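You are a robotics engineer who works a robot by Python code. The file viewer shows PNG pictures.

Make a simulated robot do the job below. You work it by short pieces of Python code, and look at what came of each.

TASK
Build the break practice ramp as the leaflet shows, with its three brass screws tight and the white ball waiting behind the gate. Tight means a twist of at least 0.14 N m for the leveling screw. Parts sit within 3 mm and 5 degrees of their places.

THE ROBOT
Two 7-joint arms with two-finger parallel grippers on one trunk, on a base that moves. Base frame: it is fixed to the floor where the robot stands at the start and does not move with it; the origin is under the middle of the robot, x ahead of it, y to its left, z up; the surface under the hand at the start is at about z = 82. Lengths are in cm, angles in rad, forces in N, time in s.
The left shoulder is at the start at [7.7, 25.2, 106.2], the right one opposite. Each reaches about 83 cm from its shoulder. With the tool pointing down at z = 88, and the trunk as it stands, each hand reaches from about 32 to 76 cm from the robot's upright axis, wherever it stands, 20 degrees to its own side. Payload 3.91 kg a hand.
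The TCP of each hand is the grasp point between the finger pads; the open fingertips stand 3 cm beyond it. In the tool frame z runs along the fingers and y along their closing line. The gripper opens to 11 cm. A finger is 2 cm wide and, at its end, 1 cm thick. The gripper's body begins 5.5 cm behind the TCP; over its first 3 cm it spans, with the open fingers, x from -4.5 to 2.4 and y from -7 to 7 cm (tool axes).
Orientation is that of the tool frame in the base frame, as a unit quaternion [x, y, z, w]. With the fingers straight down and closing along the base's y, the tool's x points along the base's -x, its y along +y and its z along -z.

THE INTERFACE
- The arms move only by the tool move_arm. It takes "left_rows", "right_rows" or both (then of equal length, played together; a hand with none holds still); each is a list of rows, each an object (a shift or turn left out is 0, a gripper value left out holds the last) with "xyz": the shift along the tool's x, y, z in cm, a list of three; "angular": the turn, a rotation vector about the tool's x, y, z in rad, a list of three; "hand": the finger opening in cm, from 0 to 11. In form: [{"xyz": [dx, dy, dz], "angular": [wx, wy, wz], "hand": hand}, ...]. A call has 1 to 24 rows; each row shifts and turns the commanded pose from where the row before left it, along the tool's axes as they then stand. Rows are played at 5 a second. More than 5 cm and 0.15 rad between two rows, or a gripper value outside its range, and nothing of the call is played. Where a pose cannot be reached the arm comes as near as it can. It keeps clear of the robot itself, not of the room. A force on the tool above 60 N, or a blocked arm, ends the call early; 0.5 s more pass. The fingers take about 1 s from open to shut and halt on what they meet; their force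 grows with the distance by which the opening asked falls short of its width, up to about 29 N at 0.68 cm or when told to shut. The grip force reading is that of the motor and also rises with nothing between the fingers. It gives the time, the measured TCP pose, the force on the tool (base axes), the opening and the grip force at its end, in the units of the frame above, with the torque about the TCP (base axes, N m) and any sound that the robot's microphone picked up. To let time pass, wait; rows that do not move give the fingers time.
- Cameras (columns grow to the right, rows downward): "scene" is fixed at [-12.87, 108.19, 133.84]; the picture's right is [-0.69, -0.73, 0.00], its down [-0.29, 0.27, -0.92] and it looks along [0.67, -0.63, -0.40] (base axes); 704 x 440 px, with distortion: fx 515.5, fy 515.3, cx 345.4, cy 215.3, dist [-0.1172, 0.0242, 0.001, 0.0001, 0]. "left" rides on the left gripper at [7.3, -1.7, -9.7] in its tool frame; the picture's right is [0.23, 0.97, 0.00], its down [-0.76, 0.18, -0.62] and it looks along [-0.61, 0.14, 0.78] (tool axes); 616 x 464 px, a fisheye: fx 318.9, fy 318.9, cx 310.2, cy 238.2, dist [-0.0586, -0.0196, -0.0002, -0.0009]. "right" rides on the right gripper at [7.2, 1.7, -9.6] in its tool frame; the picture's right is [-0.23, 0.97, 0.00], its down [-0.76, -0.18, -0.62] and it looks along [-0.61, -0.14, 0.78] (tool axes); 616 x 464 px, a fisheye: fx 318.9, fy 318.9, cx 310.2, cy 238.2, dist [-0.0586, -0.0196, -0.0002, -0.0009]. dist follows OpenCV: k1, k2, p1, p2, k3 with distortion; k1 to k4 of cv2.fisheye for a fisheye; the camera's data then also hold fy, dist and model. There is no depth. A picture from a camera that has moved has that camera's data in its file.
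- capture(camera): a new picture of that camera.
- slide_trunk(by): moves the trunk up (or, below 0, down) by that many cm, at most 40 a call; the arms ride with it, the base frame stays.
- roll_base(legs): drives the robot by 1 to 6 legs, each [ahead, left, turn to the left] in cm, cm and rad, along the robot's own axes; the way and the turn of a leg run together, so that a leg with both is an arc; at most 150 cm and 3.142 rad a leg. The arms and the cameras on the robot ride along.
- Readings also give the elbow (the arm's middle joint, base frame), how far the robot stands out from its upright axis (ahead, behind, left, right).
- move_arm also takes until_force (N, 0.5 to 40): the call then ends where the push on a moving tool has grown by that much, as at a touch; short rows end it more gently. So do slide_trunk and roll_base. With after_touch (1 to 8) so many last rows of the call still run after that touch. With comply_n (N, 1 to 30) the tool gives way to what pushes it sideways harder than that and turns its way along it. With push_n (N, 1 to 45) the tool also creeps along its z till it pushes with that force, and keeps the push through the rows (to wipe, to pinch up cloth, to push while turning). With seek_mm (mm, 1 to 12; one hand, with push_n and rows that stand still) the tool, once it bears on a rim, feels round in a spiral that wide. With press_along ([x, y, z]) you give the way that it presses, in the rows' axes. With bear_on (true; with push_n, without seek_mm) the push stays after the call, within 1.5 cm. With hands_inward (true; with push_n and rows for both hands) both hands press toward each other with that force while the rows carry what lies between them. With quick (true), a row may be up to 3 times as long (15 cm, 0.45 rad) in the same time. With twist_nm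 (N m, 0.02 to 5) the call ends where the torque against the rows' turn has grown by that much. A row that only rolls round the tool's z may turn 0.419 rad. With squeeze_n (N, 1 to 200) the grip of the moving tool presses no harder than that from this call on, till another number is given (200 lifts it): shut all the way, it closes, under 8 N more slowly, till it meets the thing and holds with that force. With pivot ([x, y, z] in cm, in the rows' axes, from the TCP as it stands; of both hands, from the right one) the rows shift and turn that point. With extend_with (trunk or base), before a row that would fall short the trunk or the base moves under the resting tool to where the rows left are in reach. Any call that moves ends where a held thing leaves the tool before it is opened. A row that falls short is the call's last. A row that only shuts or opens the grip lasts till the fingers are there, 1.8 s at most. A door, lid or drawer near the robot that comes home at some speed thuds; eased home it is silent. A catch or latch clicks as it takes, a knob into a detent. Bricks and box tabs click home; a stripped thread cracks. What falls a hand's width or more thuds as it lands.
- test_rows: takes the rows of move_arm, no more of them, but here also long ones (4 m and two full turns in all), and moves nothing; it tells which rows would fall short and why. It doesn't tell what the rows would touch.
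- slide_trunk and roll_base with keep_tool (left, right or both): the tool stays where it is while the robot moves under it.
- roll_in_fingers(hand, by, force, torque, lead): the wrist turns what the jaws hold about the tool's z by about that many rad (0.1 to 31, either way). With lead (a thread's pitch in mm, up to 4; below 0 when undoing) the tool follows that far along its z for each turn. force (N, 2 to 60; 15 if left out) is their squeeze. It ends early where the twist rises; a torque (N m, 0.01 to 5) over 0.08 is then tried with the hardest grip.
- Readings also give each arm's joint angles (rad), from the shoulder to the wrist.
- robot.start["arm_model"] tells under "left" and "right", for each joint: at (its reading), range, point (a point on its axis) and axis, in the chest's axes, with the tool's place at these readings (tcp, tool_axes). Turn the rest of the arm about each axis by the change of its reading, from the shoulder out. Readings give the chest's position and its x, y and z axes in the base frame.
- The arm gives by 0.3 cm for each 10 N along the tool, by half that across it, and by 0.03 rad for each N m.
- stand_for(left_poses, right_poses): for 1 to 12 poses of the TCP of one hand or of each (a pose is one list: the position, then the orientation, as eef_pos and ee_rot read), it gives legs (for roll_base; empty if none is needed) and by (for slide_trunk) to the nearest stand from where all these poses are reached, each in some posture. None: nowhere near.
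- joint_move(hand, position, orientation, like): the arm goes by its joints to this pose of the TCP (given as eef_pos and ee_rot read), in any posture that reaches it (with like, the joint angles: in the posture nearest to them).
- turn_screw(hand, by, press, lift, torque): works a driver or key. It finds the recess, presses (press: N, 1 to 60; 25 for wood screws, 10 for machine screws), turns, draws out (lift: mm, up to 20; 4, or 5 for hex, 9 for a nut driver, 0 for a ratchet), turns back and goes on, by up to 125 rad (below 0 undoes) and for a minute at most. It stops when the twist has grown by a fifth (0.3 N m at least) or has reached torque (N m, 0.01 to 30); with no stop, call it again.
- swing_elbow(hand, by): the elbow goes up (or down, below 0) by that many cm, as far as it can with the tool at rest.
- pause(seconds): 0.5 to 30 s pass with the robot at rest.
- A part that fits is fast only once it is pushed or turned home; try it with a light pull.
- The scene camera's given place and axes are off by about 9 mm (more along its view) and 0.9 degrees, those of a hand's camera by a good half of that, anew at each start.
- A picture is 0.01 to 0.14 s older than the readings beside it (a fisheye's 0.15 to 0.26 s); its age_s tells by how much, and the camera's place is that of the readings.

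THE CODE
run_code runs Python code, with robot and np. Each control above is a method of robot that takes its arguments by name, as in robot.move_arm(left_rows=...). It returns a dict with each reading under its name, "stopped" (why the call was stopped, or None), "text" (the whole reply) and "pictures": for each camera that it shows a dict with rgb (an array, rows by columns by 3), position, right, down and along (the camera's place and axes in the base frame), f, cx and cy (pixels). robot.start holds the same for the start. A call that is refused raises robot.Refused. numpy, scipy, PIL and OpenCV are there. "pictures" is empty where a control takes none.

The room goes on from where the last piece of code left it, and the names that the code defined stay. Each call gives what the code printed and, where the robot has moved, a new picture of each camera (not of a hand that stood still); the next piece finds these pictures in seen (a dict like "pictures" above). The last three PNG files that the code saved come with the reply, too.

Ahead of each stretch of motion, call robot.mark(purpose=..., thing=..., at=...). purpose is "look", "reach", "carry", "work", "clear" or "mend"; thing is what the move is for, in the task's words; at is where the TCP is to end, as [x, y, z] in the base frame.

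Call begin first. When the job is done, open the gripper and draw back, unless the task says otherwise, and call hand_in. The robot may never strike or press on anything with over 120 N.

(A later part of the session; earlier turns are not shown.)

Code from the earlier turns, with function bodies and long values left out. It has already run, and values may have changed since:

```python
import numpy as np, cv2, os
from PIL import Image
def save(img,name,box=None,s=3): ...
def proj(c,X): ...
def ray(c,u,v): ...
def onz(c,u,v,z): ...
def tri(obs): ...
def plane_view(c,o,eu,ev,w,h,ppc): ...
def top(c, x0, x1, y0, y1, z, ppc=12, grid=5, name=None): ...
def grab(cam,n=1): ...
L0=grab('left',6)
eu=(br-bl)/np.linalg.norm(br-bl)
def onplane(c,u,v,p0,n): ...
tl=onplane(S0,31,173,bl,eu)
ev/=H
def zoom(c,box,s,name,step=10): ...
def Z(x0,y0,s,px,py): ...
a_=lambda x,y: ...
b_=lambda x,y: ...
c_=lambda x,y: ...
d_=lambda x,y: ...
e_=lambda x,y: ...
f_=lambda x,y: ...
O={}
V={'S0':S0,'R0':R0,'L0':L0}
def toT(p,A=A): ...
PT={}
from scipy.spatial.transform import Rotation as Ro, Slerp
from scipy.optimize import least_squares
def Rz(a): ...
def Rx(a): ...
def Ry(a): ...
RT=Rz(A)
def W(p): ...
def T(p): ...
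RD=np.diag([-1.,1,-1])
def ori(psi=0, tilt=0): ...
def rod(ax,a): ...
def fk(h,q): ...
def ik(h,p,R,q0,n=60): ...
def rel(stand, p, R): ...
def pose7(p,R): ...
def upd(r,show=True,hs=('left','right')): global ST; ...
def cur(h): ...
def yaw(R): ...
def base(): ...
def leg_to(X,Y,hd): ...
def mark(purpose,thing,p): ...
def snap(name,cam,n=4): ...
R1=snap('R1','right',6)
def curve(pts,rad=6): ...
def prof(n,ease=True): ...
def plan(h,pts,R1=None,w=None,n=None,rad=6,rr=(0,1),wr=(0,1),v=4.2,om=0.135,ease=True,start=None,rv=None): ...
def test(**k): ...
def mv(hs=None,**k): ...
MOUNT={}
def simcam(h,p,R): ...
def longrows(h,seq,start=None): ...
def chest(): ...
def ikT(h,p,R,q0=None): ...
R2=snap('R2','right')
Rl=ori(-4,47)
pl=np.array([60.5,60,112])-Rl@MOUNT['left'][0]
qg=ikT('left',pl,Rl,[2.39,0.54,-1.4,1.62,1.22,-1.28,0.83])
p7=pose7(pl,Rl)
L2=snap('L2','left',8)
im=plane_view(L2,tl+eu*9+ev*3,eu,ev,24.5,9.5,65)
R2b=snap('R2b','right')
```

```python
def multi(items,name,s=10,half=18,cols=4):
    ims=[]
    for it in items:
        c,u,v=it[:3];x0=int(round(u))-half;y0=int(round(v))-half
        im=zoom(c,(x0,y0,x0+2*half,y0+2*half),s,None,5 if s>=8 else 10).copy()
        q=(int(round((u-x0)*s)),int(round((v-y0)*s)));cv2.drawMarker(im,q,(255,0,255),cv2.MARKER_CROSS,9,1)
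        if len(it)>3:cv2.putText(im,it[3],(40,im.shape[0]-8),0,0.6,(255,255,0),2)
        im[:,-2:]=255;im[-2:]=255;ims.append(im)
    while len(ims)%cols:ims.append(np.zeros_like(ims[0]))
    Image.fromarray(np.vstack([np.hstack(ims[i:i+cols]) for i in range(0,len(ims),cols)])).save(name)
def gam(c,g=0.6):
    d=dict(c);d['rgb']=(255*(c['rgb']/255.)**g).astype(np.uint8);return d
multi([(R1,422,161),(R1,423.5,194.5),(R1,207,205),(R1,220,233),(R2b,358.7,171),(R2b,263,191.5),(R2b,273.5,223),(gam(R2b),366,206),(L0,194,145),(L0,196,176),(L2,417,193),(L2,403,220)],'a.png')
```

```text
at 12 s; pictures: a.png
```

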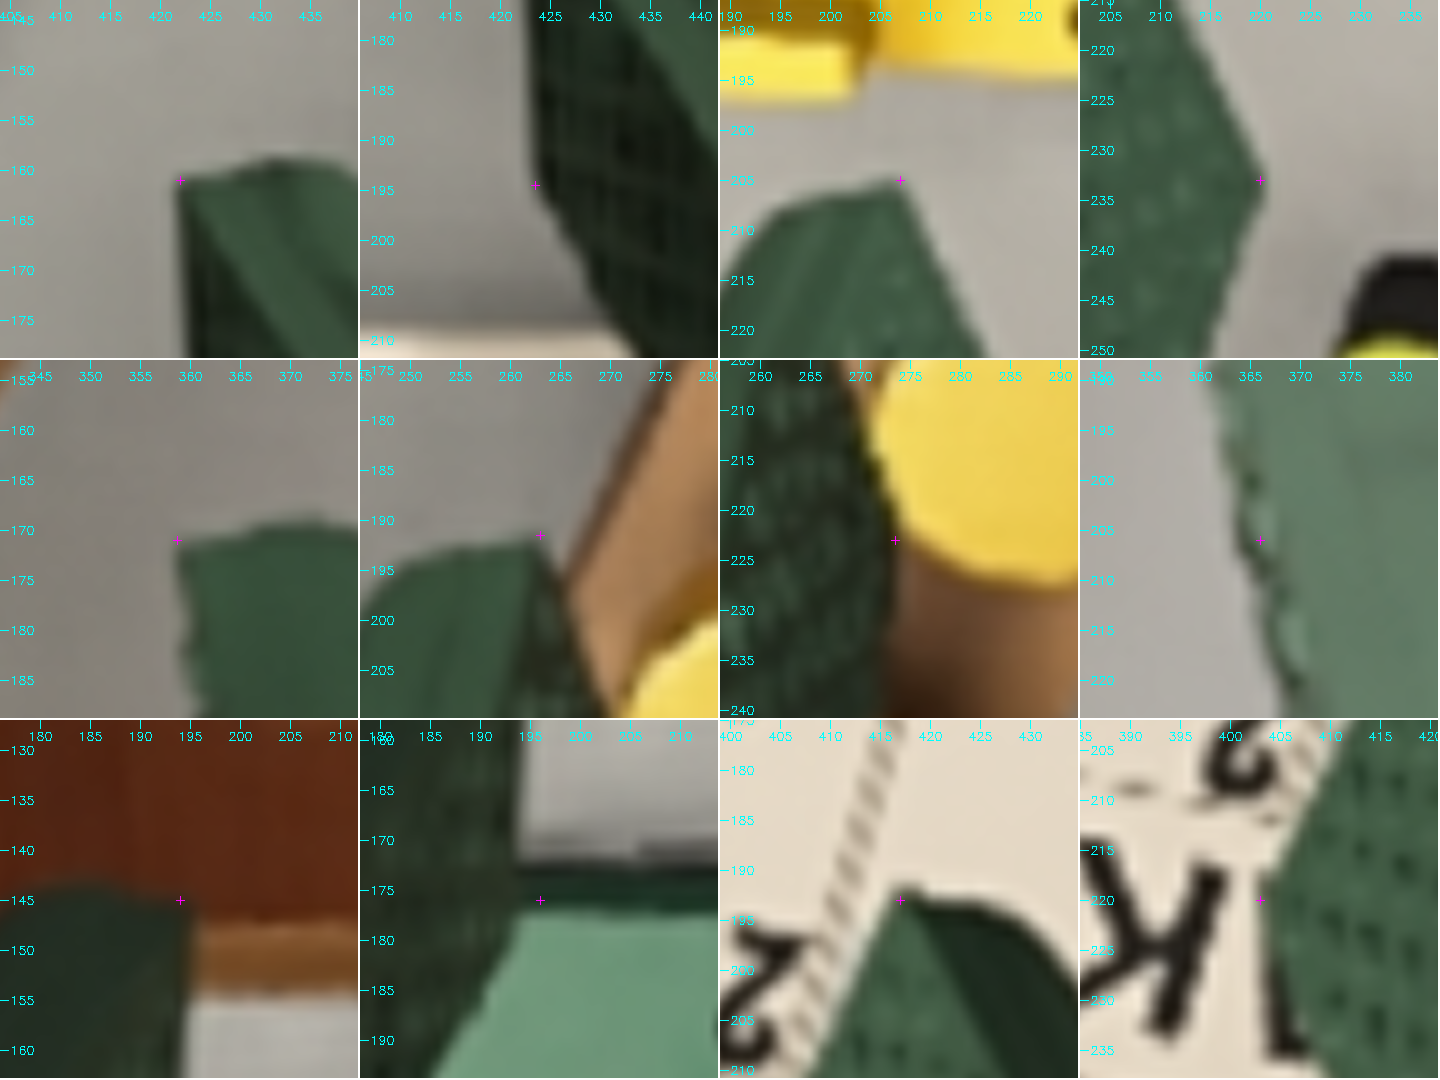

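```python
for n,x in V.items():
    if 'quat' in x:
        Rt=Ro.from_quat(x['quat']).as_matrix();Rc=np.c_[x['right'],x['down'],x['along']]
        print(n,(Rt.T@(x['position']-x['tcp'])).round(2),((Rc@MOUNT[x['cam']][1].T).T@(x['position']-x['tcp'])).round(2),Ro.from_matrix(Rt.T@Rc@MOUNT[x['cam']][1].T).as_rotvec().round(4))
DEL={'left':np.zeros(6),'right':np.zeros(6),'scene':np.zeros(6)};DV={}
def rawT(n):
    c=V[n] if isinstance(n,str) else n
    if '_R' not in c:
        c['_R']=RT.T@Ro.from_matrix(np.c_[c['right'],c['down'],c['along']]).as_matrix();c['_p']=T(c['position'])
    return c['_p'],c['_R']
def camT(n,d=None,dv=None):
    c=V[n];p,R=rawT(n)
    d=DEL[c.get('cam','scene')] if d is None else d
    dv=DV.get(n,np.zeros(6)) if dv is None else dv
    e=d+dv;o=dict(c);o['position']=p+R@e[:3];o['right'],o['down'],o['along']=(R@Ro.from_rotvec(e[3:]).as_matrix()).T
    return o
def toolT(n):
    c=V[n];p,R=rawT(n);m=MOUNT[c['cam']];Rt=R@m[1].T;return p-Rt@m[0],Rt
def camtool(h,d=None):
    d=DEL[h] if d is None else d;m=MOUNT[h];o=dict(V['R0'])
    o['position']=m[0]+m[1]@d[:3];o['right'],o['down'],o['along']=(m[1]@Ro.from_rotvec(d[3:]).as_matrix()).T;return o
def blob(n,P3,hx,hy,kind='dark',ppc=40,ret=False):
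    c=camT(n);P3=np.array(P3,float)
    for it in range(2):
        im=plane_view(c,P3+[hx,hy,0],[0,-1,0],[-1,0,0],2*hy,2*hx,ppc).astype(float)
        g=im[...,1] if kind!='yellowhole' else im[...,0]
        g=cv2.GaussianBlur(g,(0,0),1.)
        if kind=='bright':g=-g
        b=np.r_[g[0],g[-1],g[:,0],g[:,-1]];bg=np.median(b)
        lo=g.min();th=(bg+lo)/2
        m=(g<th)
        if kind=='slot':
            m0=cv2.erode((g<bg-0.35*(bg-lo)).astype(np.uint8),np.ones((13,13)))>0
            if m0.sum()>5:th=(bg+np.percentile(g[m0],75))/2
            m=g<th
        k,lab,stt,cen=cv2.connectedComponentsWithStats(m.astype(np.uint8))
        if k<2:return None
        ctr=np.array([hy,hx])*ppc
        i=1+np.argmax([stt[j,4]/(1+(np.linalg.norm(cen[j]-ctr)/ppc)**2) for j in range(1,k)])
        q=cen[i]/ppc;P3=P3+[hx-q[1],hy-q[0],0]
    if ret:return P3,stt[i,2]/ppc,stt[i,3]/ppc,stt[i,4]/ppc**2
    return tuple(proj(c,P3)[0])
h_=lambda x,y:Z(85,35,5,x,y); i_=lambda x,y:Z(30,165,6,x,y); j_=lambda x,y:Z(230,10,5,x,y); k_=lambda x,y:Z(0,10,6,x,y)
for k,uv in dict(hA=h_(1472,523),hB=h_(1494,153),hC=h_(283,232),pF=h_(177,611),pN=h_(111,308),s5=h_(218,441),s4=h_(423,400),s3=h_(665,365),s2=h_(973,339),s1=h_(1347,334),vh=h_(799,154),kF=h_(1137,558),kN=h_(1130,154),gL=h_(1706-1000,770),gR=h_(398,762),vial=i_(1226,538),pin1=i_(368,491),pin2=i_(278,490),sc1=i_(236,425),sc2=i_(165,427)).items():O[k]['R1']=uv
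for k,uv in dict(sc1=j_(443,735),sc2=j_(290,1014),pin1=j_(902,110),pin2=j_(671,485),rib3f=k_(299,330)).items():O[k]['R2b']=uv
O['rib2f']={'R0':e_(302,659),'R2b':k_(145,1153)};O['rib4f']={'R0':e_(200,600),'R2b':k_(319,1170)}
PT={k:T(v) for k,v in PT.items()};PT['rib2f']=np.array([57,-15.2,92]);PT['rib4f']=np.array([57,-18.8,87.4])
SZ={'h':(0.9,0.9,'dark'),'p':(1.,1.,'dark'),'s':(3.4,1.2,'slot')}
def refine(k,n):
    c=camT(n);P3=onz(c,*O[k][n],PT[k][2])
    if k in('hA','hB','hC','pF','pN'):uv=blob(n,P3,0.9,0.9)
    elif k in('s1','s2','s3','s4','s5'):uv=blob(n,P3,3.4,1.2,'slot')
    elif k=='vh':uv=blob(n,P3,2,2,'slot')
    elif k in('kF','kN'):uv=blob(n,P3,1.0,1.0)
    elif k in('gL','gR'):uv=blob(n,P3,0.8,0.8,'yellowhole')
    else:return
    d=np.array(uv)-O[k][n]
    if np.linalg.norm(d)<1.5:O[k][n]=uv
    else:print('big',k,n,d.round(1))
for k in O:
    for n in O[k]:refine(k,n)
FO=[('right',10.99,1,1,(421.7,161)),('right',10.99,-1,1,(423,194.8)),('right',10.99,1,-1,(207,204.7)),('right',10.99,-1,-1,(220.7,233.3)),('right',4.64,1,1,(358.4,171)),('right',4.64,1,-1,(263,191.5)),('right',4.64,-1,-1,(274,224)),
    ('left',10.99,1,-1,(195.5,145)),('left',10.99,-1,-1,(194,177.5)),('left',10.99,1,1,(416.8,191.5)),('left',10.99,-1,1,(402.8,220.5))]
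FP=np.array([1.,3.,0.])
SIG={}
def BA(verbose=True,sv=(0.04,0.001)):
    global FP
    names=sorted({n for o in O.values() for n in o if n[0]!='S'});keys=[k for k in O if len(O[k])>=2]
    alln=sorted({n for k in keys for n in O[k]})
    by={n:[(i,O[k][n],SIG.get((k,n),SIG.get(k,0.5))) for i,k in enumerate(keys) if n in O[k]] for n in alln}
    by={n:(np.array([a for a,b,s in v]),np.array([b for a,b,s in v]),np.array([s for a,b,s in v])) for n,v in by.items()}
    x0=np.r_[DEL['left'],DEL['right'],DEL['scene'],FP,np.concatenate([DV.get(n,np.zeros(6)) for n in names]),np.concatenate([PT[k] for k in keys])]
    pl_=[i for i,k in enumerate(keys) if k in('hA','hB','hC','pF','pN','s1','s2','s3','s4','s5','vh')]
    def un(x):
        D={'left':x[:6],'right':x[6:12],'scene':x[12:18]};dv={n:x[21+6*i:27+6*i] for i,n in enumerate(names)}
        return D,x[18:21],dv,x[21+6*len(names):].reshape(-1,3)
    def f(x,det=False):
        D,fp,dv,X=un(x);res=[];dd={}
        for n,(ix,uv,s) in by.items():
            c=camT(n,D[V[n].get('cam','scene')],dv.get(n,np.zeros(6)));e=proj(c,X[ix])-uv;res.append((e/s[:,None]).ravel());dd[n]=(ix,e)
        cs={h:camtool(h,D[h]) for h in('left','right')}
        e=np.array([proj(cs[h],[sx*fp[0],sy*(w/2+fp[2]),fp[1]])[0]-uv for h,w,sx,sy,uv in FO]);res.append(e.ravel()/0.8)
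        if det:return dd,e
        for h in('left','right'):res.append(D[h]/([.35]*3+[.006]*3))
        res.append(D['scene']/([.7]*3+[.012]*3));res.append((fp-[1,3,0])/[.2,.1,.15])
        for n in names:res.append(dv[n]/([sv[0]]*3+[sv[1]]*3))
        res.append((X[pl_,2]-X[pl_,2].mean())/0.02)
        return np.concatenate(res)
    r=least_squares(f,x0,x_scale='jac',loss='soft_l1',f_scale=2.)
    D,FP,dv,X=un(r.x);DEL.update(D);DV.update(dv)
    for k,p in zip(keys,X):PT[k]=p
    sd=np.sqrt(np.diag(np.linalg.pinv(r.jac.T@r.jac)))
    if verbose:
        for i,h in enumerate(D):print(h,D[h].round(4),'sd',sd[6*i:6*i+6].round(3))
        print('finger',FP.round(2));dd,e=f(r.x,True);print('finger res',e.round(1).tolist())
        for n,(ix,e) in dd.items():print(n,'rms %.2f'%np.sqrt((e**2).mean()),{keys[i]:x.round(1).tolist() for i,x in zip(ix,e) if np.abs(x).max()>1},dv.get(n,np.zeros(6)).round(3))
        sp=sd[21+6*len(names):].reshape(-1,3)
        for k,s in zip(keys,sp):print(k,PT[k].round(2),s.round(2))
for k in('rib3n','rib3f','rib1n','rib2n','rib4n','rib2f','rib4f','col1','vial','pin1','pin2'):SIG[k]=0.8
BA()
```

```text
R0 [ 7.23  1.6  -9.74] [ 7.24  1.59 -9.74] [ 0.001   0.0014 -0.0004]
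L0 [ 7.36 -1.55 -9.91] [ 7.36 -1.54 -9.91] [-0.0013  0.0002  0.0009]
R1 [ 7.3   1.68 -9.75] [ 7.29  1.68 -9.76] [-0.001  -0.0014  0.0004]
L1 [ 7.33 -1.66 -9.8 ] [ 7.33 -1.67 -9.8 ] [ 0.0013 -0.0002 -0.0009]
R2 [ 7.15  1.66 -9.73] [ 7.13  1.68 -9.75] [-0.002  -0.0023  0.0006]
L2 [ 7.17 -1.64 -9.69] [ 7.21 -1.65 -9.65] [ 0.002   0.0045 -0.0021]
R2b [ 7.16  1.66 -9.73] [ 7.13  1.68 -9.75] [-0.0025 -0.003   0.    ]
big s2 R1 [-0.3 -1.7]
big s1 R0 [-0.3 -6.4]
left [-0.038   0.4483 -0.2028 -0.0024  0.0077 -0.0022] sd [0.052 0.081 0.131 0.003 0.002 0.002]
right [-0.1178 -0.322  -0.9445 -0.0107 -0.0029  0.005 ] sd [0.031 0.073 0.145 0.002 0.002 0.001]
scene [ 6.364e-01 -7.300e-03  8.594e-01  4.000e-04 -6.400e-03 -5.700e-03] sd [0.304 0.336 0.33  0.003 0.003 0.003]
finger [0.96 3.05 0.02]
finger res [[-0.1, -0.1], [0.4, -0.7], [-0.4, 0.7], [-0.3, 0.3], [-0.3, 0.8], [0.3, 0.0], [0.7, -1.8], [0.1, -0.4], [-0.6, 2.1], [0.2, -0.9], [0.2, -0.0]]
L0 rms 0.12 {} [ 0.004  0.002  0.011 -0.     0.     0.   ]
R0 rms 0.23 {} [-0.006  0.028  0.003 -0.001 -0.     0.001]
R1 rms 0.27 {'vial': [-1.0, -0.6]} [ 0.012 -0.005 -0.015  0.     0.    -0.   ]
R2b rms 0.14 {} [-0.013 -0.014  0.007  0.    -0.     0.   ]
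S0 rms 0.28 {'vial': [-1.6, -0.2]} [0. 0. 0. 0. 0. 0.]
hA [61.82 58.2  83.63] [0.14 0.1  0.18]
hB [50.18 58.1  83.63] [0.12 0.09 0.18]
hC [49.73 22.52 83.63] [0.09 0.08 0.18]
pF [62.24 15.1  83.63] [0.11 0.09 0.18]
pN [50.6  15.04 83.63] [0.1  0.09 0.18]
s5 [56.37 18.57 83.63] [0.1  0.09 0.18]
s4 [56.29 26.59 83.63] [0.1  0.08 0.18]
s3 [56.2  34.6  83.63] [0.11 0.08 0.18]
s2 [56.16 43.64 83.63] [0.11 0.08 0.18]
s1 [56.   54.15 83.63] [0.12 0.09 0.18]
vh [50.18 39.07 83.63] [0.1  0.07 0.18]
kF [61.89 48.17 86.66] [0.13 0.08 0.2 ]
kN [50.27 48.07 86.65] [0.11 0.08 0.2 ]
gL [70.75 33.76 82.53] [0.14 0.1  0.22]
gR [69.65 22.25 82.55] [0.13 0.1  0.21]
col1 [69.9  50.97 82.61] [0.24 0.21 0.28]
vial [83.7  33.32 84.39] [0.25 0.16 0.28]
sc1 [78.39 -7.12 84.91] [0.08 0.09 0.22]
sc2 [ 78.44 -12.35  84.94] [0.08 0.12 0.22]
sc3 [ 78.55 -17.61  84.87] [0.22 0.17 0.27]
pin1 [78.25  3.38 88.78] [0.09 0.08 0.23]
pin2 [78.29 -1.79 88.78] [0.09 0.09 0.25]
rib3n [51.49 -5.19 89.4 ] [0.15 0.13 0.29]
rib3f [57.18 -5.07 89.38] [0.11 0.09 0.18]
rib1n [51.57 -8.62 94.46] [0.16 0.13 0.29]
rib2n [ 51.56 -15.62  91.85] [0.17 0.19 0.32]
rib4n [ 51.54 -19.21  87.25] [0.18 0.22 0.35]
rib2f [ 57.19 -15.6   91.78] [0.11 0.11 0.18]
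rib4f [ 57.28 -19.16  87.31] [0.12 0.13 0.2 ]
at 12 s; pictures: none, as the robot has not moved
```

```python
NV=[10]
def look(h,n=4):
    NV[0]+=1;name=h[0].upper()+str(NV[0]);snap(name,h,n);return name
def here(h):
    c=robot.capture(camera=h)['pictures'][h];c['cam']=h;V['_']=c;return toolT('_')
def go(h,pts,R1=None,extra={},**k):
    rows,poses=plan(h,pts,R1,start=here(h),**k)
    if len(rows)>24:raise Exception('too many rows %d'%len(rows))
    t=robot.test_rows(**{h+'_rows':rows})['text']
    if 'every row is in reach' not in t:raise Exception(t)
    r=mv(**{h+'_rows':rows},**extra);p,R=here(h);print('  cam-derived',p.round(2),'yaw %.2f'%yaw(R),'z',R[:,2].round(4),'err',(p-poses[-1][0]).round(2),Ro.from_matrix(R@poses[-1][1].T).as_rotvec().round(4));return r
mark('reach','brass screw',[78.39,-7.12,87.0])
go('right',[[78.39,-7.12,89.3]],ori(-50),v=2)
n=look('right');print(n)
zoom(V[n],(230,90,410,260),7,'a.png')
```

```text
t 13.4 stopped: None
  right T [78.15 -7.42 89.43] yaw -49.9 z [-0.    -0.004 -1.   ] F [0.6 0.3 0. ] M [ 0.01 -0.03 -0.01] w 4.64 g 0.1 q [ 2.26  1.13 -1.72  1.14 -1.51  1.57 -2.04] el [ 48. -12. 108.]
  | right joints allow a turn about the tool's z of: [5.061, -0.873]
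  cam-derived [78.15 -7.53 89.33] yaw -49.90 z [ 9.0e-04 -5.5e-03 -1.0e+00] err [-0.24 -0.41  0.03] [-0.0055 -0.0009  0.0018]
R11
at 13 s; pictures: scene, right, a.png
```

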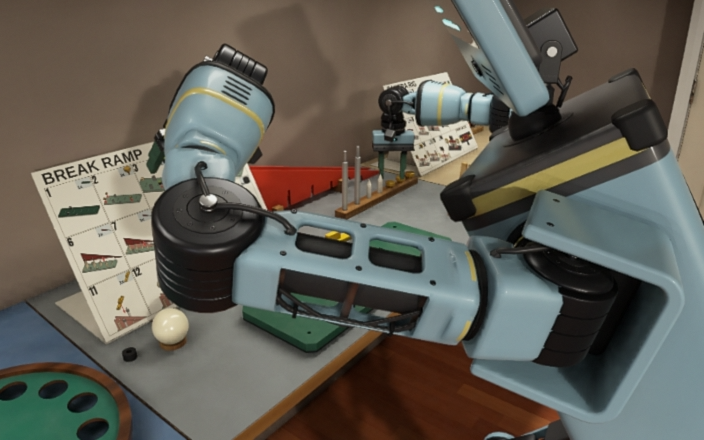

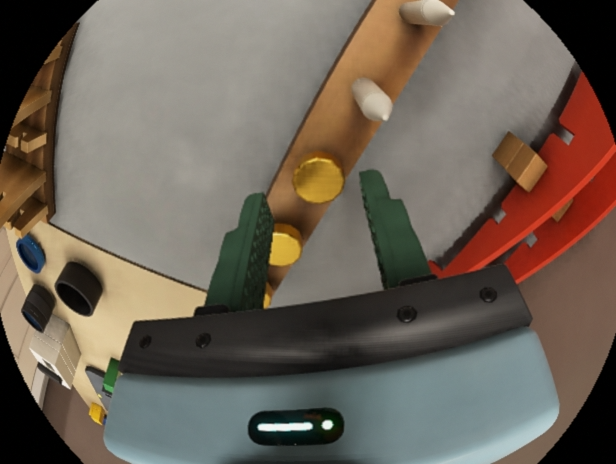

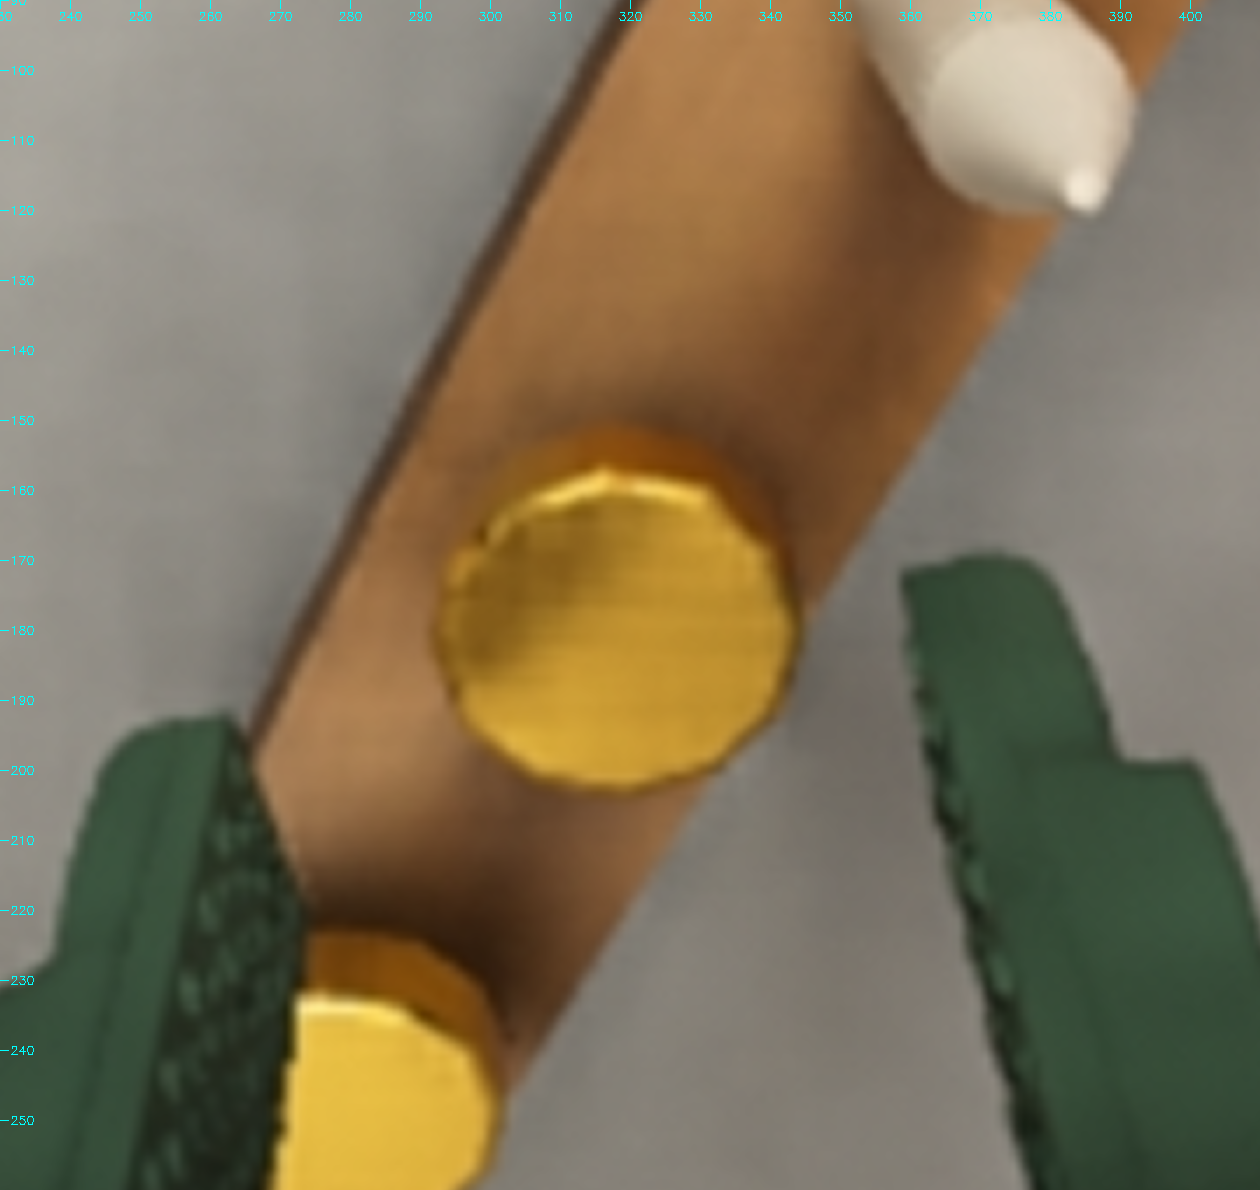

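```python
from scipy.ndimage import map_coordinates,gaussian_filter1d
def circ(n,P3,r,tol=0.15,arc=None,c=None,fixr=False,show=None,iters=3,sign=0):
    c=camT(n) if c is None else c;P3=np.array(P3,float);img=c['rgb'].astype(float)
    an=np.radians(np.arange(0,360,5) if arc is None else np.concatenate([np.arange(a,b,4) for a,b in arc]))
    D=np.c_[np.cos(an),np.sin(an),0*an]
    for it in range(iters):
        rs=r+np.linspace(-1,1,41)*tol*(1.5 if it==0 else 1)
        X=P3+rs[None,:,None]*D[:,None,:];uv=proj(c,X.reshape(-1,3))
        s=np.stack([map_coordinates(img[...,k],[uv[:,1],uv[:,0]],order=3,mode='nearest').reshape(len(an),-1) for k in range(3)],-1)
        gr=np.gradient(gaussian_filter1d(s,1.5,axis=1),axis=1)
        g=np.linalg.norm(gr,axis=2) if sign==0 else sign*gr.sum(2)
        j=g.argmax(1);ok=(j>1)&(j<39);E=(P3+rs[j][:,None]*D)[ok,:2]
        f=lambda x:np.linalg.norm(E-x[:2],axis=1)-(r if fixr else x[2])
        q=least_squares(f,[P3[0],P3[1],r],loss='cauchy',f_scale=0.025);P3[:2]=q.x[:2]
        if not fixr:r=q.x[2]
    if show is not None:
        hh=r*1.7;ppc=200/hh;im=plane_view(c,P3+[hh,hh,0],[0,-1,0],[-1,0,0],2*hh,2*hh,ppc)[:399,:399].copy()
        for e in E:cv2.circle(im,(int((P3[1]+hh-e[1])*ppc),int((P3[0]+hh-e[0])*ppc)),1,(255,0,255),-1)
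        cv2.circle(im,(200,200),int(r*ppc),(0,255,255),1);cv2.putText(im,str(n),(5,15),0,.5,(255,255,255),1);show.append(im)
    return P3,r,np.median(np.abs(q.fun)),tuple(proj(c,P3)[0])
def sheet(ims,name,cols=4):
    ims=list(ims)
    while len(ims)%cols:ims.append(np.zeros_like(ims[0]))
    Image.fromarray(np.vstack([np.hstack(ims[i:i+cols]) for i in range(0,len(ims),cols)])).save(name)
sh=[]
for n,k in(('R2b','sc1'),('R2','sc1'),('R11','sc1'),('R2b','sc2')):
    o=circ(n,PT[k],1.22,show=sh);print(n,k,o)
    O[k][n]=o[3];SIG[(k,n)]=0.3
sheet(sh,'a.png')
O['pin2']['R11']=Z(230,90,7,1084,192)
multi([(V['R11'],*proj(camT('R11'),PT[k])[0],k) for k in('pin1','pin2','rib2f','rib4f')],'b.png')
BA()
```

```text
R2b sc1 (array([78.39721476, -7.12577614, 84.90960597]), np.float64(1.3087328741800124), np.float64(0.015344582959645248), (np.float64(318.50690063525764), np.float64(157.10388889624738)))
R2 sc1 (array([78.43592457, -7.13991837, 84.90960597]), np.float64(1.3103886120272814), np.float64(0.014778357588197566), (np.float64(318.76581281127187), np.float64(157.26225132501048)))
R11 sc1 (array([78.2085449 , -7.28396464, 84.90960597]), np.float64(1.3306498360088876), np.float64(0.02284842405412235), (np.float64(317.3135664149939), np.float64(180.7182748473018)))
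R2b sc2 (array([ 78.44727467, -12.4214941 ,  84.93641203]), np.float64(1.3130127558506473), np.float64(0.02150055514937721), (np.float64(287.7066143756379), np.float64(213.32310764094365)))
left [-0.0247  0.4516 -0.2243 -0.0025  0.0069 -0.0021] sd [0.052 0.081 0.129 0.003 0.002 0.002]
right [-0.101  -0.3242 -0.9699 -0.011  -0.0039  0.0049] sd [0.031 0.072 0.142 0.002 0.001 0.001]
scene [ 0.6012  0.0489  0.9142  0.0012 -0.0057 -0.0055] sd [0.302 0.333 0.33  0.003 0.002 0.003]
finger [0.96 3.05 0.03]
finger res [[-0.2, -0.1], [0.4, -0.7], [-0.4, 0.7], [-0.2, 0.2], [-0.3, 0.8], [0.2, 0.1], [0.7, -1.7], [0.1, -0.4], [-0.6, 2.1], [0.2, -1.0], [0.2, -0.0]]
L0 rms 0.12 {} [ 0.004  0.002  0.011 -0.     0.     0.   ]
R0 rms 0.25 {} [-0.006  0.03  -0.003 -0.001 -0.     0.001]
R1 rms 0.27 {'vial': [-1.0, -0.6]} [ 0.009 -0.006 -0.01   0.     0.    -0.   ]
R11 rms 0.18 {} [ 0.166 -0.012 -0.006  0.     0.001  0.   ]
R2 rms 0.12 {} [-0.05  -0.003  0.     0.    -0.001 -0.   ]
R2b rms 0.16 {} [-0.046 -0.002  0.014  0.    -0.001  0.   ]
S0 rms 0.28 {'vial': [-1.6, -0.2]} [0. 0. 0. 0. 0. 0.]
hA [61.82 58.17 83.65] [0.13 0.1  0.18]
hB [50.18 58.07 83.65] [0.12 0.09 0.18]
hC [49.72 22.49 83.66] [0.09 0.08 0.18]
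pF [62.22 15.06 83.66] [0.1  0.09 0.18]
pN [50.59 15.01 83.66] [0.09 0.09 0.18]
s5 [56.36 18.54 83.66] [0.1  0.08 0.18]
s4 [56.28 26.55 83.66] [0.1  0.08 0.18]
s3 [56.19 34.57 83.66] [0.1  0.07 0.18]
s2 [56.15 43.6  83.65] [0.11 0.08 0.18]
s1 [56.   54.12 83.65] [0.12 0.09 0.18]
vh [50.17 39.04 83.65] [0.1  0.07 0.18]
kF [61.88 48.14 86.68] [0.12 0.08 0.2 ]
kN [50.26 48.05 86.67] [0.11 0.07 0.2 ]
gL [70.74 33.72 82.55] [0.14 0.1  0.22]
gR [69.63 22.21 82.59] [0.13 0.1  0.21]
col1 [69.9  50.91 82.63] [0.24 0.21 0.28]
vial [83.68 33.27 84.42] [0.25 0.16 0.28]
sc1 [78.34 -7.14 84.99] [0.07 0.09 0.21]
sc2 [ 78.39 -12.41  85.02] [0.07 0.12 0.21]
sc3 [ 78.5  -17.63  84.94] [0.22 0.17 0.26]
pin1 [78.21  3.35 88.84] [0.09 0.08 0.22]
pin2 [78.23 -1.82 88.83] [0.09 0.07 0.24]
rib3n [51.46 -5.21 89.44] [0.15 0.13 0.28]
rib3f [57.15 -5.08 89.43] [0.11 0.08 0.17]
rib1n [51.54 -8.63 94.51] [0.16 0.13 0.28]
rib2n [ 51.53 -15.62  91.9 ] [0.17 0.19 0.31]
rib4n [ 51.51 -19.22  87.31] [0.18 0.22 0.34]
rib2f [ 57.16 -15.61  91.83] [0.11 0.11 0.18]
rib4f [ 57.24 -19.16  87.38] [0.12 0.13 0.19]
at 13 s; pictures: a.png, b.png
```

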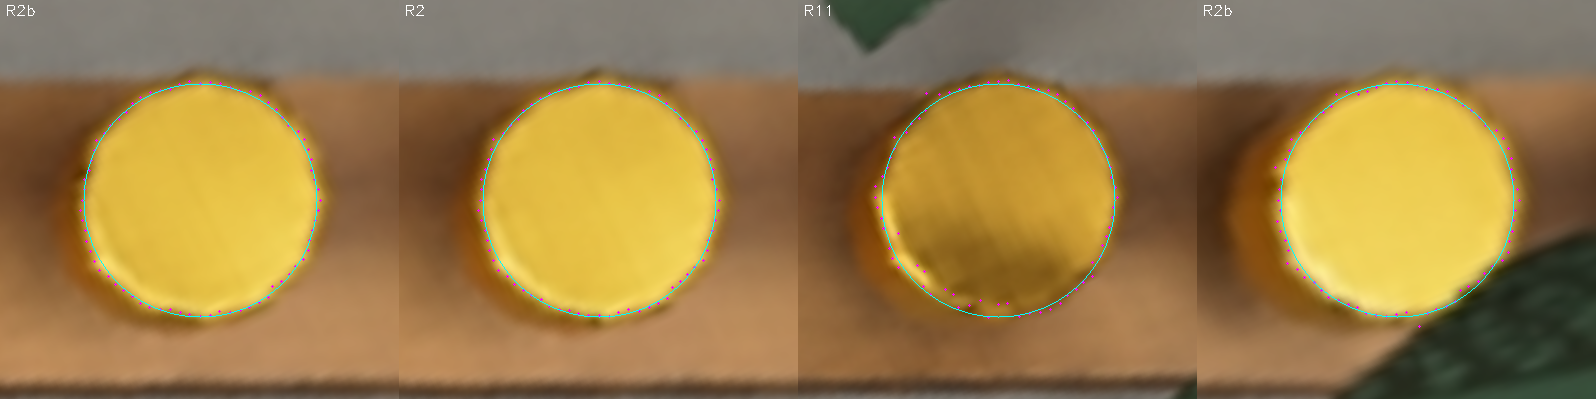

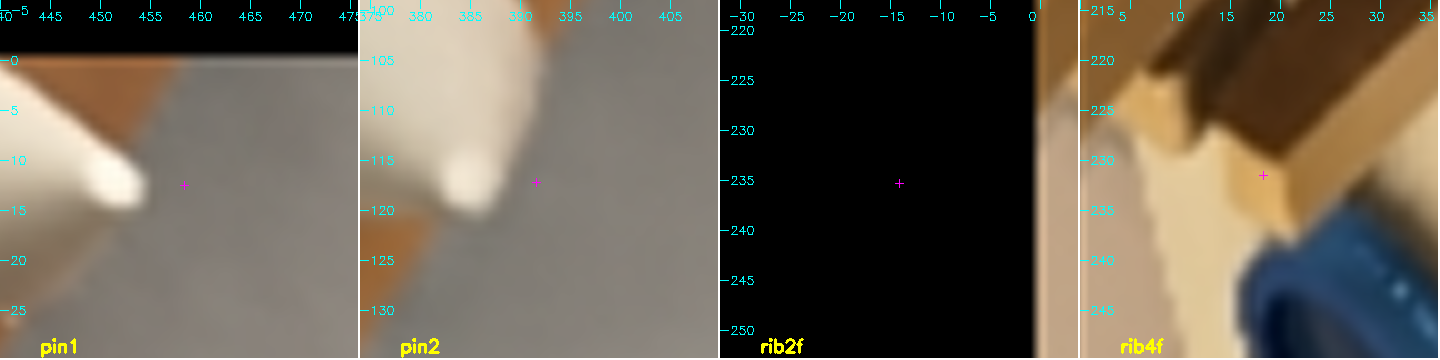

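```python
Z6=np.zeros(6)
CMD={}
p,R=here('right');Rc=Rz(np.radians(12.75))@RD
Rm0=RT.T@Ro.from_quat([-0.186,0.983,0.0,0.001]).as_matrix()
Rc=Rc@Rm0.T@ori(-50)@toolT('R2b')[1].T@ori(-50);print(Rc[:,2],yaw(Rc))
CMD['right']=(np.array([78.35,-7.42,89.33]),Rc);CMD['left']=(pl.copy(),Rl.copy())
def apply(h,rows):
    p,R=CMD[h]
    for r in rows:
        p=p+R@np.array(r.get('xyz',[0,0,0]),float);R=R@Ro.from_rotvec(r.get('angular',[0,0,0])).as_matrix()
    CMD[h]=(p,R)
def report(h):
    p,R=here(h);pc,Rc=CMD[h]
    print('  seen',p.round(2),'cmd',pc.round(2),'d',(p-pc).round(2),'eef d',(cur(h)[0]-pc).round(2),'rot d',Ro.from_matrix(R@Rc.T).as_rotvec().round(4))
def run(check=True,resync=False,**k):
    rk={a:b for a,b in k.items() if a.endswith('_rows')}
    if check:
        t=robot.test_rows(**rk)['text']
        if 'every row is in reach' not in t:raise Exception(t)
    r=mv(**k)
    for a,rows in rk.items():
        h=a[:-5];apply(h,rows);report(h)
        if r.get('stopped') or resync or 'push_n' in k:
            p,R=here(h);CMD[h]=((p+cur(h)[0])/2,CMD[h][1])
    return r
def rowsto(h,pts,R1=None,**k):return plan(h,pts,R1,start=CMD[h],**k)[0]
def go(h,pts,R1=None,extra={},**k):
    return run(**{h+'_rows':rowsto(h,pts,R1,**k)},**extra)
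def raw(n):return camT(n,dv=Z6)
def off(n,P3):return np.array(P3,float)-toolT(n)[0]
o=circ('R11',PT['sc1'],1.32,c=raw('R11'));d=off('R11',o[0]);print(o,d)
tg=CMD['right'][0]+[d[0],d[1],d[2]+2.1]
go('right',[[tg[0],tg[1],88.6],tg],ori(-50),v=0.9,rad=0.6,w=3.6)
n=look('right');print(n);sh=[]
o=circ(n,toolT(n)[0]+[0,0,-2.1],1.32,c=raw(n),show=sh);print(o,off(n,o[0]));sheet(sh,'b.png',1)
zoom(V[n],(230,120,410,270),7,'a.png')
```

```text
[-6.06295309e-04 -2.36708101e-03 -9.99997015e-01] -50.2046764091503
(array([78.18863033, -7.24543099, 84.98825135]), np.float64(1.323546350944461), np.float64(0.021660514480475013), (np.float64(317.3447373031178), np.float64(180.74864167649798))) [ 0.03915635  0.28436766 -4.341466  ]
t 14.5 stopped: None
  right T [78.04 -7.   86.92] yaw -50.0 z [-0.    -0.004 -1.   ] F [ 0.2  0.1 -0.8] M [-0.   -0.01 -0.01] w 3.64 g 0.1 q [ 2.22  1.13 -1.72  1.16 -1.51  1.52 -2.03] el [ 48. -12. 107.]
  | right joints allow a turn about the tool's z of: [5.061, -0.873]
  seen [78.2  -7.04 86.98] cmd [78.39 -7.14 87.09] d [-0.19  0.09 -0.11] eef d [-0.35  0.13 -0.17] rot d [-0.0034  0.0002  0.0015]
R12
(array([78.41648141, -7.14673187, 84.88250707]), np.float64(1.31366314692981), np.float64(0.02147685065965166), (np.float64(317.82963812881354), np.float64(211.80136780801968))) [ 0.22013089 -0.10182735 -2.1       ]
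at 14 s; pictures: scene, right, b.png, a.png
```

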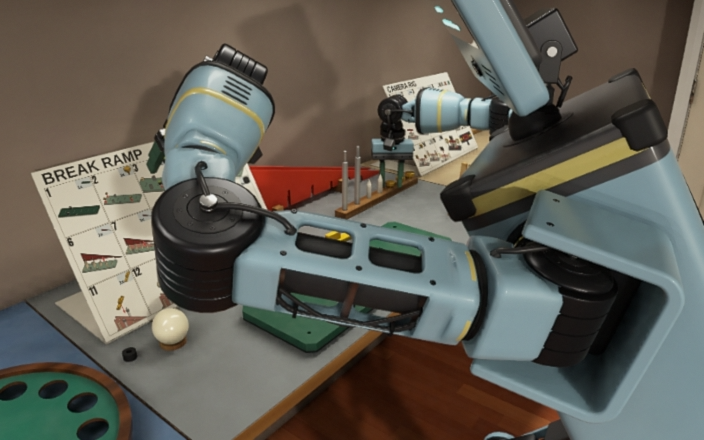

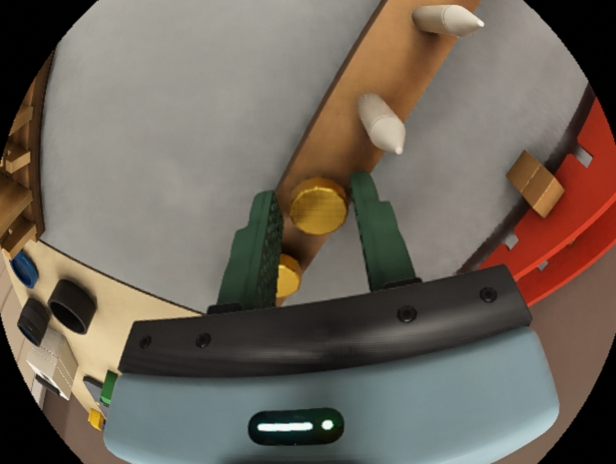

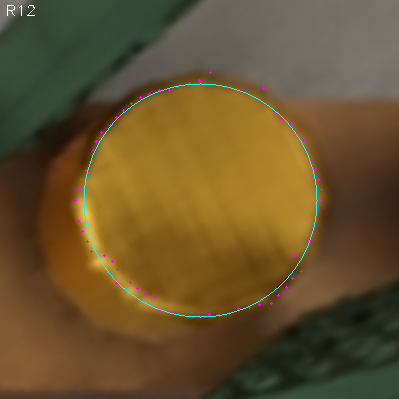

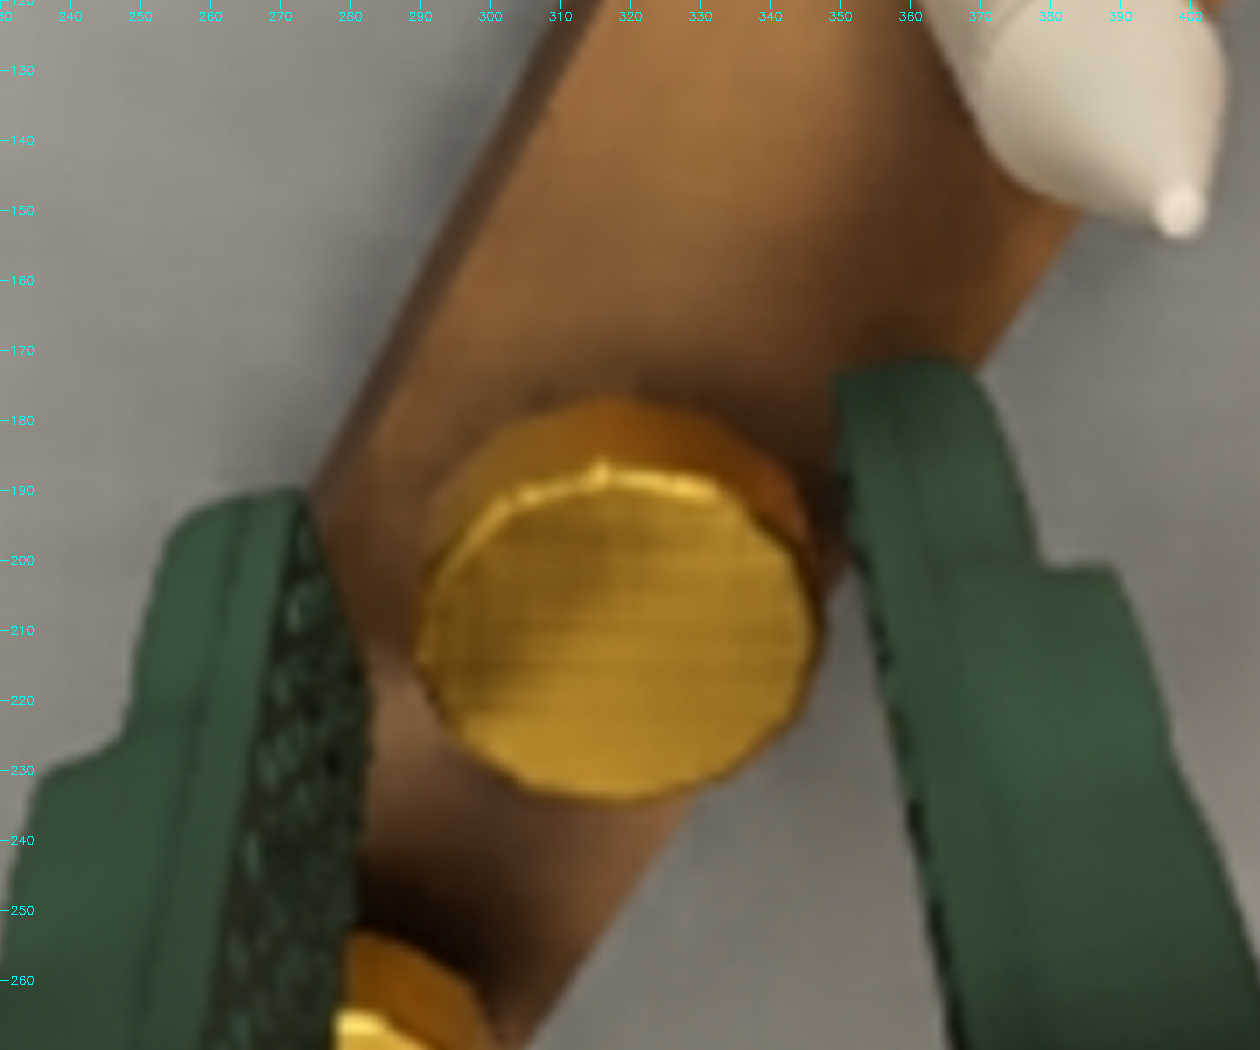

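```python
def gmask(n):
    # True where the picture shows the room, not the gripper
    c=V[n];im=c['rgb'].astype(int);m=np.ones(im.shape[:2],np.uint8)
    yy,xx=np.mgrid[:464,:616];m[np.hypot(xx-310,yy-238)>300]=0
    if c['cam']=='right':m[yy>318-(xx-130)*0.16-8]=0
    else:m[yy>232+(xx-100)*0.165-8]=0
    ct=camtool(c['cam']);w=c['w']
    for s in(1,-1):
        pts=[[x,s*(w/2+t),z] for x in(-1.3,1.3) for t,z in((-.2,3.3),(1.3,3.3),(-.2,-5),(2.2,1),(2.4,-5))]
        cv2.fillConvexPoly(m,cv2.convexHull(proj(ct,pts).astype(np.int32)),0)
    return m
def track(n1,n2,zpl,maxc=60,tag=None):
    # warp n1 into n2 over a horizontal plane, then LK
    c1,c2=camT(n1),camT(n2);m1=cv2.erode(gmask(n1),np.ones((11,11)));m2=cv2.erode(gmask(n2),np.ones((11,11)))
    g1=cv2.cvtColor(c1['rgb'],cv2.COLOR_RGB2GRAY);g2=cv2.cvtColor(c2['rgb'],cv2.COLOR_RGB2GRAY)
    p=cv2.goodFeaturesToTrack(g1,maxc,0.02,12,mask=m1,blockSize=5)[:,0]
    out=[]
    for u,v in p:
        best=None
        for z in zpl:
            X=onz(c1,u,v,z);q=proj(c2,X)[0]
            if not(8<q[0]<607 and 8<q[1]<455) or not m2[int(q[1]),int(q[0])]:continue
            J=np.array([(proj(c1,onz(c2,q[0]+dx,q[1]+dy,z))[0]-[u,v]) for dx,dy in((1,0),(0,1))]).T
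            M=np.c_[J,np.array([u,v])-J@[7,7]];t=cv2.warpAffine(c1['rgb'],M,(15,15),flags=cv2.INTER_CUBIC|cv2.WARP_INVERSE_MAP).astype(np.float32)
            big=cv2.getRectSubPix(c2['rgb'],(31,31),tuple(q)).astype(np.float32)
            sc=cv2.matchTemplate(big,t,cv2.TM_CCOEFF_NORMED);i,j=np.unravel_index(sc.argmax(),sc.shape)
            if 0<i<16 and 0<j<16 and(best is None or sc[i,j]>best[0]):
                dx=(sc[i,j-1]-sc[i,j+1])/(2*(sc[i,j-1]-2*sc[i,j]+sc[i,j+1]));dy=(sc[i-1,j]-sc[i+1,j])/(2*(sc[i-1,j]-2*sc[i,j]+sc[i+1,j]))
                best=(sc[i,j],q+[j-8+dx,i-8+dy],X)
        if best and best[0]>0.95:out.append(((float(u),float(v)),tuple(best[1]),best[2]))
    return out
t1=track('R11','R2b',[82,84,86,88]);t2=track('R11','R12',[82,84,86,88])
d2={a:b for a,b,X in t2};cnt=0;im=V['R11']['rgb'].copy()
for a,b,X in t1:
    if a in d2:
        k='f%d'%cnt;cnt+=1;O[k]={'R11':a,'R2b':b,'R12':d2[a]};PT[k]=X;SIG[k]=0.4;cv2.circle(im,(int(a[0]),int(a[1])),3,(0,255,255),1)
print(cnt);Image.fromarray(im).resize((1232,928)).save('a.png')
O['sc1']['R12']=o[3];SIG[('sc1','R12')]=0.4;O['pin2']['R12']=Z(230,120,7,1179,211);O['pin1']['R11']=(451.5,12.2)
multi([(V['R12'],482,23)],'b.png',cols=1)
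BA(sv=(0.12,0.003))
def toolBA(n):
    c=camT(n);ct=camtool(V[n]['cam']);Rc=np.c_[c['right'],c['down'],c['along']];Rm=np.c_[ct['right'],ct['down'],ct['along']];R=Rc@Rm.T
    return c['position']-R@ct['position'],R
for n in('R2b','R11','R12'):
    p,R=toolBA(n);print(n,p.round(2),toolT(n)[0].round(2),T(V[n]['tcp']).round(2),R[:,2].round(4),yaw(R).round(2),(R.T@(PT['sc1']-p)).round(2))
```

```text
20
left [ 0.0103  0.4685 -0.2445 -0.0014  0.0052 -0.004 ] sd [0.077 0.094 0.135 0.004 0.004 0.003]
right [-0.1121 -0.2425 -0.9573 -0.0055 -0.0031  0.0033] sd [0.047 0.084 0.153 0.004 0.003 0.002]
scene [ 6.964e-01 -5.520e-02  9.521e-01  2.000e-04 -6.100e-03 -7.800e-03] sd [0.356 0.354 0.392 0.003 0.003 0.003]
finger [0.96 3.06 0.03]
finger res [[-0.1, 0.1], [0.4, -0.6], [-0.4, 0.5], [-0.4, 0.2], [-0.2, 0.8], [0.2, 0.0], [0.5, -1.7], [0.3, -0.5], [-0.5, 1.9], [0.1, -0.8], [0.1, 0.1]]
L0 rms 0.09 {} [ 0.02  -0.     0.02   0.     0.001  0.001]
R0 rms 0.26 {'pin2': [0.4, -1.2]} [-0.04   0.09  -0.02  -0.004  0.     0.001]
R1 rms 0.26 {'vial': [-1.1, -0.5]} [ 0.042  0.02  -0.034 -0.001 -0.    -0.001]
R11 rms 0.72 {'f15': [-4.3, -1.4]} [ 0.156 -0.025 -0.013  0.003  0.     0.001]
R12 rms 1.49 {'f8': [5.4, 0.5], 'f10': [3.8, -0.6], 'f18': [7.0, 0.9]} [-0.075 -0.024 -0.004 -0.002  0.002  0.001]
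R2 rms 0.02 {} [-0.065 -0.017 -0.003  0.    -0.001 -0.   ]
R2b rms 1.95 {'f8': [-7.3, -0.7], 'f10': [-5.2, 1.7], 'f18': [-10.9, -1.3]} [-0.022 -0.016  0.064  0.001 -0.003 -0.   ]
S0 rms 0.30 {'vial': [-1.7, -0.1]} [0. 0. 0. 0. 0. 0.]
hA [61.66 58.17 83.7 ] [0.17 0.15 0.21]
hB [50.05 58.05 83.71] [0.15 0.15 0.21]
hC [49.66 22.49 83.71] [0.11 0.1  0.21]
pF [62.15 15.09 83.71] [0.12 0.11 0.21]
pN [50.54 14.99 83.71] [0.11 0.11 0.21]
s5 [56.29 18.55 83.71] [0.11 0.1  0.21]
s4 [56.19 26.57 83.71] [0.12 0.1  0.21]
s3 [56.1  34.58 83.71] [0.13 0.1  0.21]
s2 [56.04 43.61 83.71] [0.14 0.11 0.21]
s1 [55.86 54.12 83.71] [0.16 0.14 0.21]
vh [50.08 39.04 83.71] [0.12 0.1  0.21]
kF [61.76 48.15 86.71] [0.16 0.12 0.23]
kN [50.16 48.04 86.72] [0.14 0.12 0.22]
gL [70.63 33.76 82.57] [0.16 0.11 0.24]
gR [69.55 22.24 82.6 ] [0.15 0.11 0.23]
col1 [69.75 50.93 82.66] [0.26 0.23 0.3 ]
vial [83.56 33.33 84.4 ] [0.27 0.18 0.3 ]
sc1 [78.29 -7.07 85.03] [0.1  0.11 0.23]
sc2 [ 78.34 -12.33  85.02] [0.1  0.15 0.24]
sc3 [ 78.47 -17.57  84.94] [0.23 0.2  0.29]
pin1 [78.19  3.35 88.76] [0.1  0.09 0.23]
pin2 [78.23 -1.8  88.7 ] [0.11 0.09 0.25]
rib3n [51.46 -5.22 89.48] [0.16 0.15 0.3 ]
rib3f [57.13 -5.09 89.48] [0.13 0.11 0.2 ]
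rib1n [51.55 -8.65 94.54] [0.17 0.16 0.3 ]
rib2n [ 51.55 -15.64  91.94] [0.18 0.21 0.33]
rib4n [ 51.52 -19.23  87.36] [0.19 0.24 0.36]
rib2f [ 57.18 -15.61  91.85] [0.13 0.13 0.2 ]
rib4f [ 57.25 -19.15  87.39] [0.14 0.16 0.22]
f0 [ 53.45 -32.05  82.47] [0.49 0.75 0.48]
f1 [ 59.37 -27.94  84.16] [0.32 0.57 0.39]
f2 [90.14  1.42 85.37] [0.27 0.1  0.29]
f3 [88.74  1.37 81.78] [0.28 0.1  0.37]
f4 [90.13 -0.74 85.33] [0.27 0.1  0.29]
f5 [ 59.12 -27.98  81.41] [0.33 0.59 0.45]
f6 [ 53.68 -28.02  81.13] [0.47 0.63 0.49]
f7 [77.69  3.17 83.7 ] [0.12 0.11 0.4 ]
f8 [ 68.71 -25.    79.92] [0.17 0.59 0.51]
f9 [ 54.2  -31.15  81.11] [0.48 0.72 0.5 ]
f10 [89.93 -4.39 83.24] [0.44 0.16 0.48]
f11 [ 57.59 -13.47  83.14] [0.3  0.25 0.36]
f12 [ 57.81 -15.79  83.03] [0.3  0.29 0.36]
f13 [88.89 -0.75 81.68] [0.28 0.1  0.38]
f14 [ 57.36 -17.37  82.98] [0.32 0.33 0.37]
f15 [ 67.37 -23.52  81.1 ] [0.17 0.47 0.43]
f16 [ 66.2  -23.28  81.27] [0.18 0.45 0.42]
f17 [78.34 -8.35 85.08] [0.11 0.15 0.28]
f18 [ 61.28 -26.11  79.14] [0.5  0.97 0.79]
f19 [78.13 -2.69 83.13] [0.14 0.12 0.47]
R2b [77.61 -6.49 94.92] [77.65 -6.45 94.99] [77.53 -6.37 94.99] [-0.0038  0.0018 -1.    ] -50.05 [-0.92  0.17  9.89]
R11 [78.27 -7.41 89.3 ] [78.15 -7.53 89.33] [78.15 -7.42 89.43] [ 7.0e-04 -2.4e-03 -1.0e+00] -49.94 [0.25 0.24 4.27]
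R12 [78.15 -7.06 86.99] [78.2  -7.04 86.98] [78.04 -7.   86.92] [ 0.0026 -0.004  -1.    ] -49.88 [-0.08  0.1   1.95]
at 14 s; pictures: a.png, b.png
```

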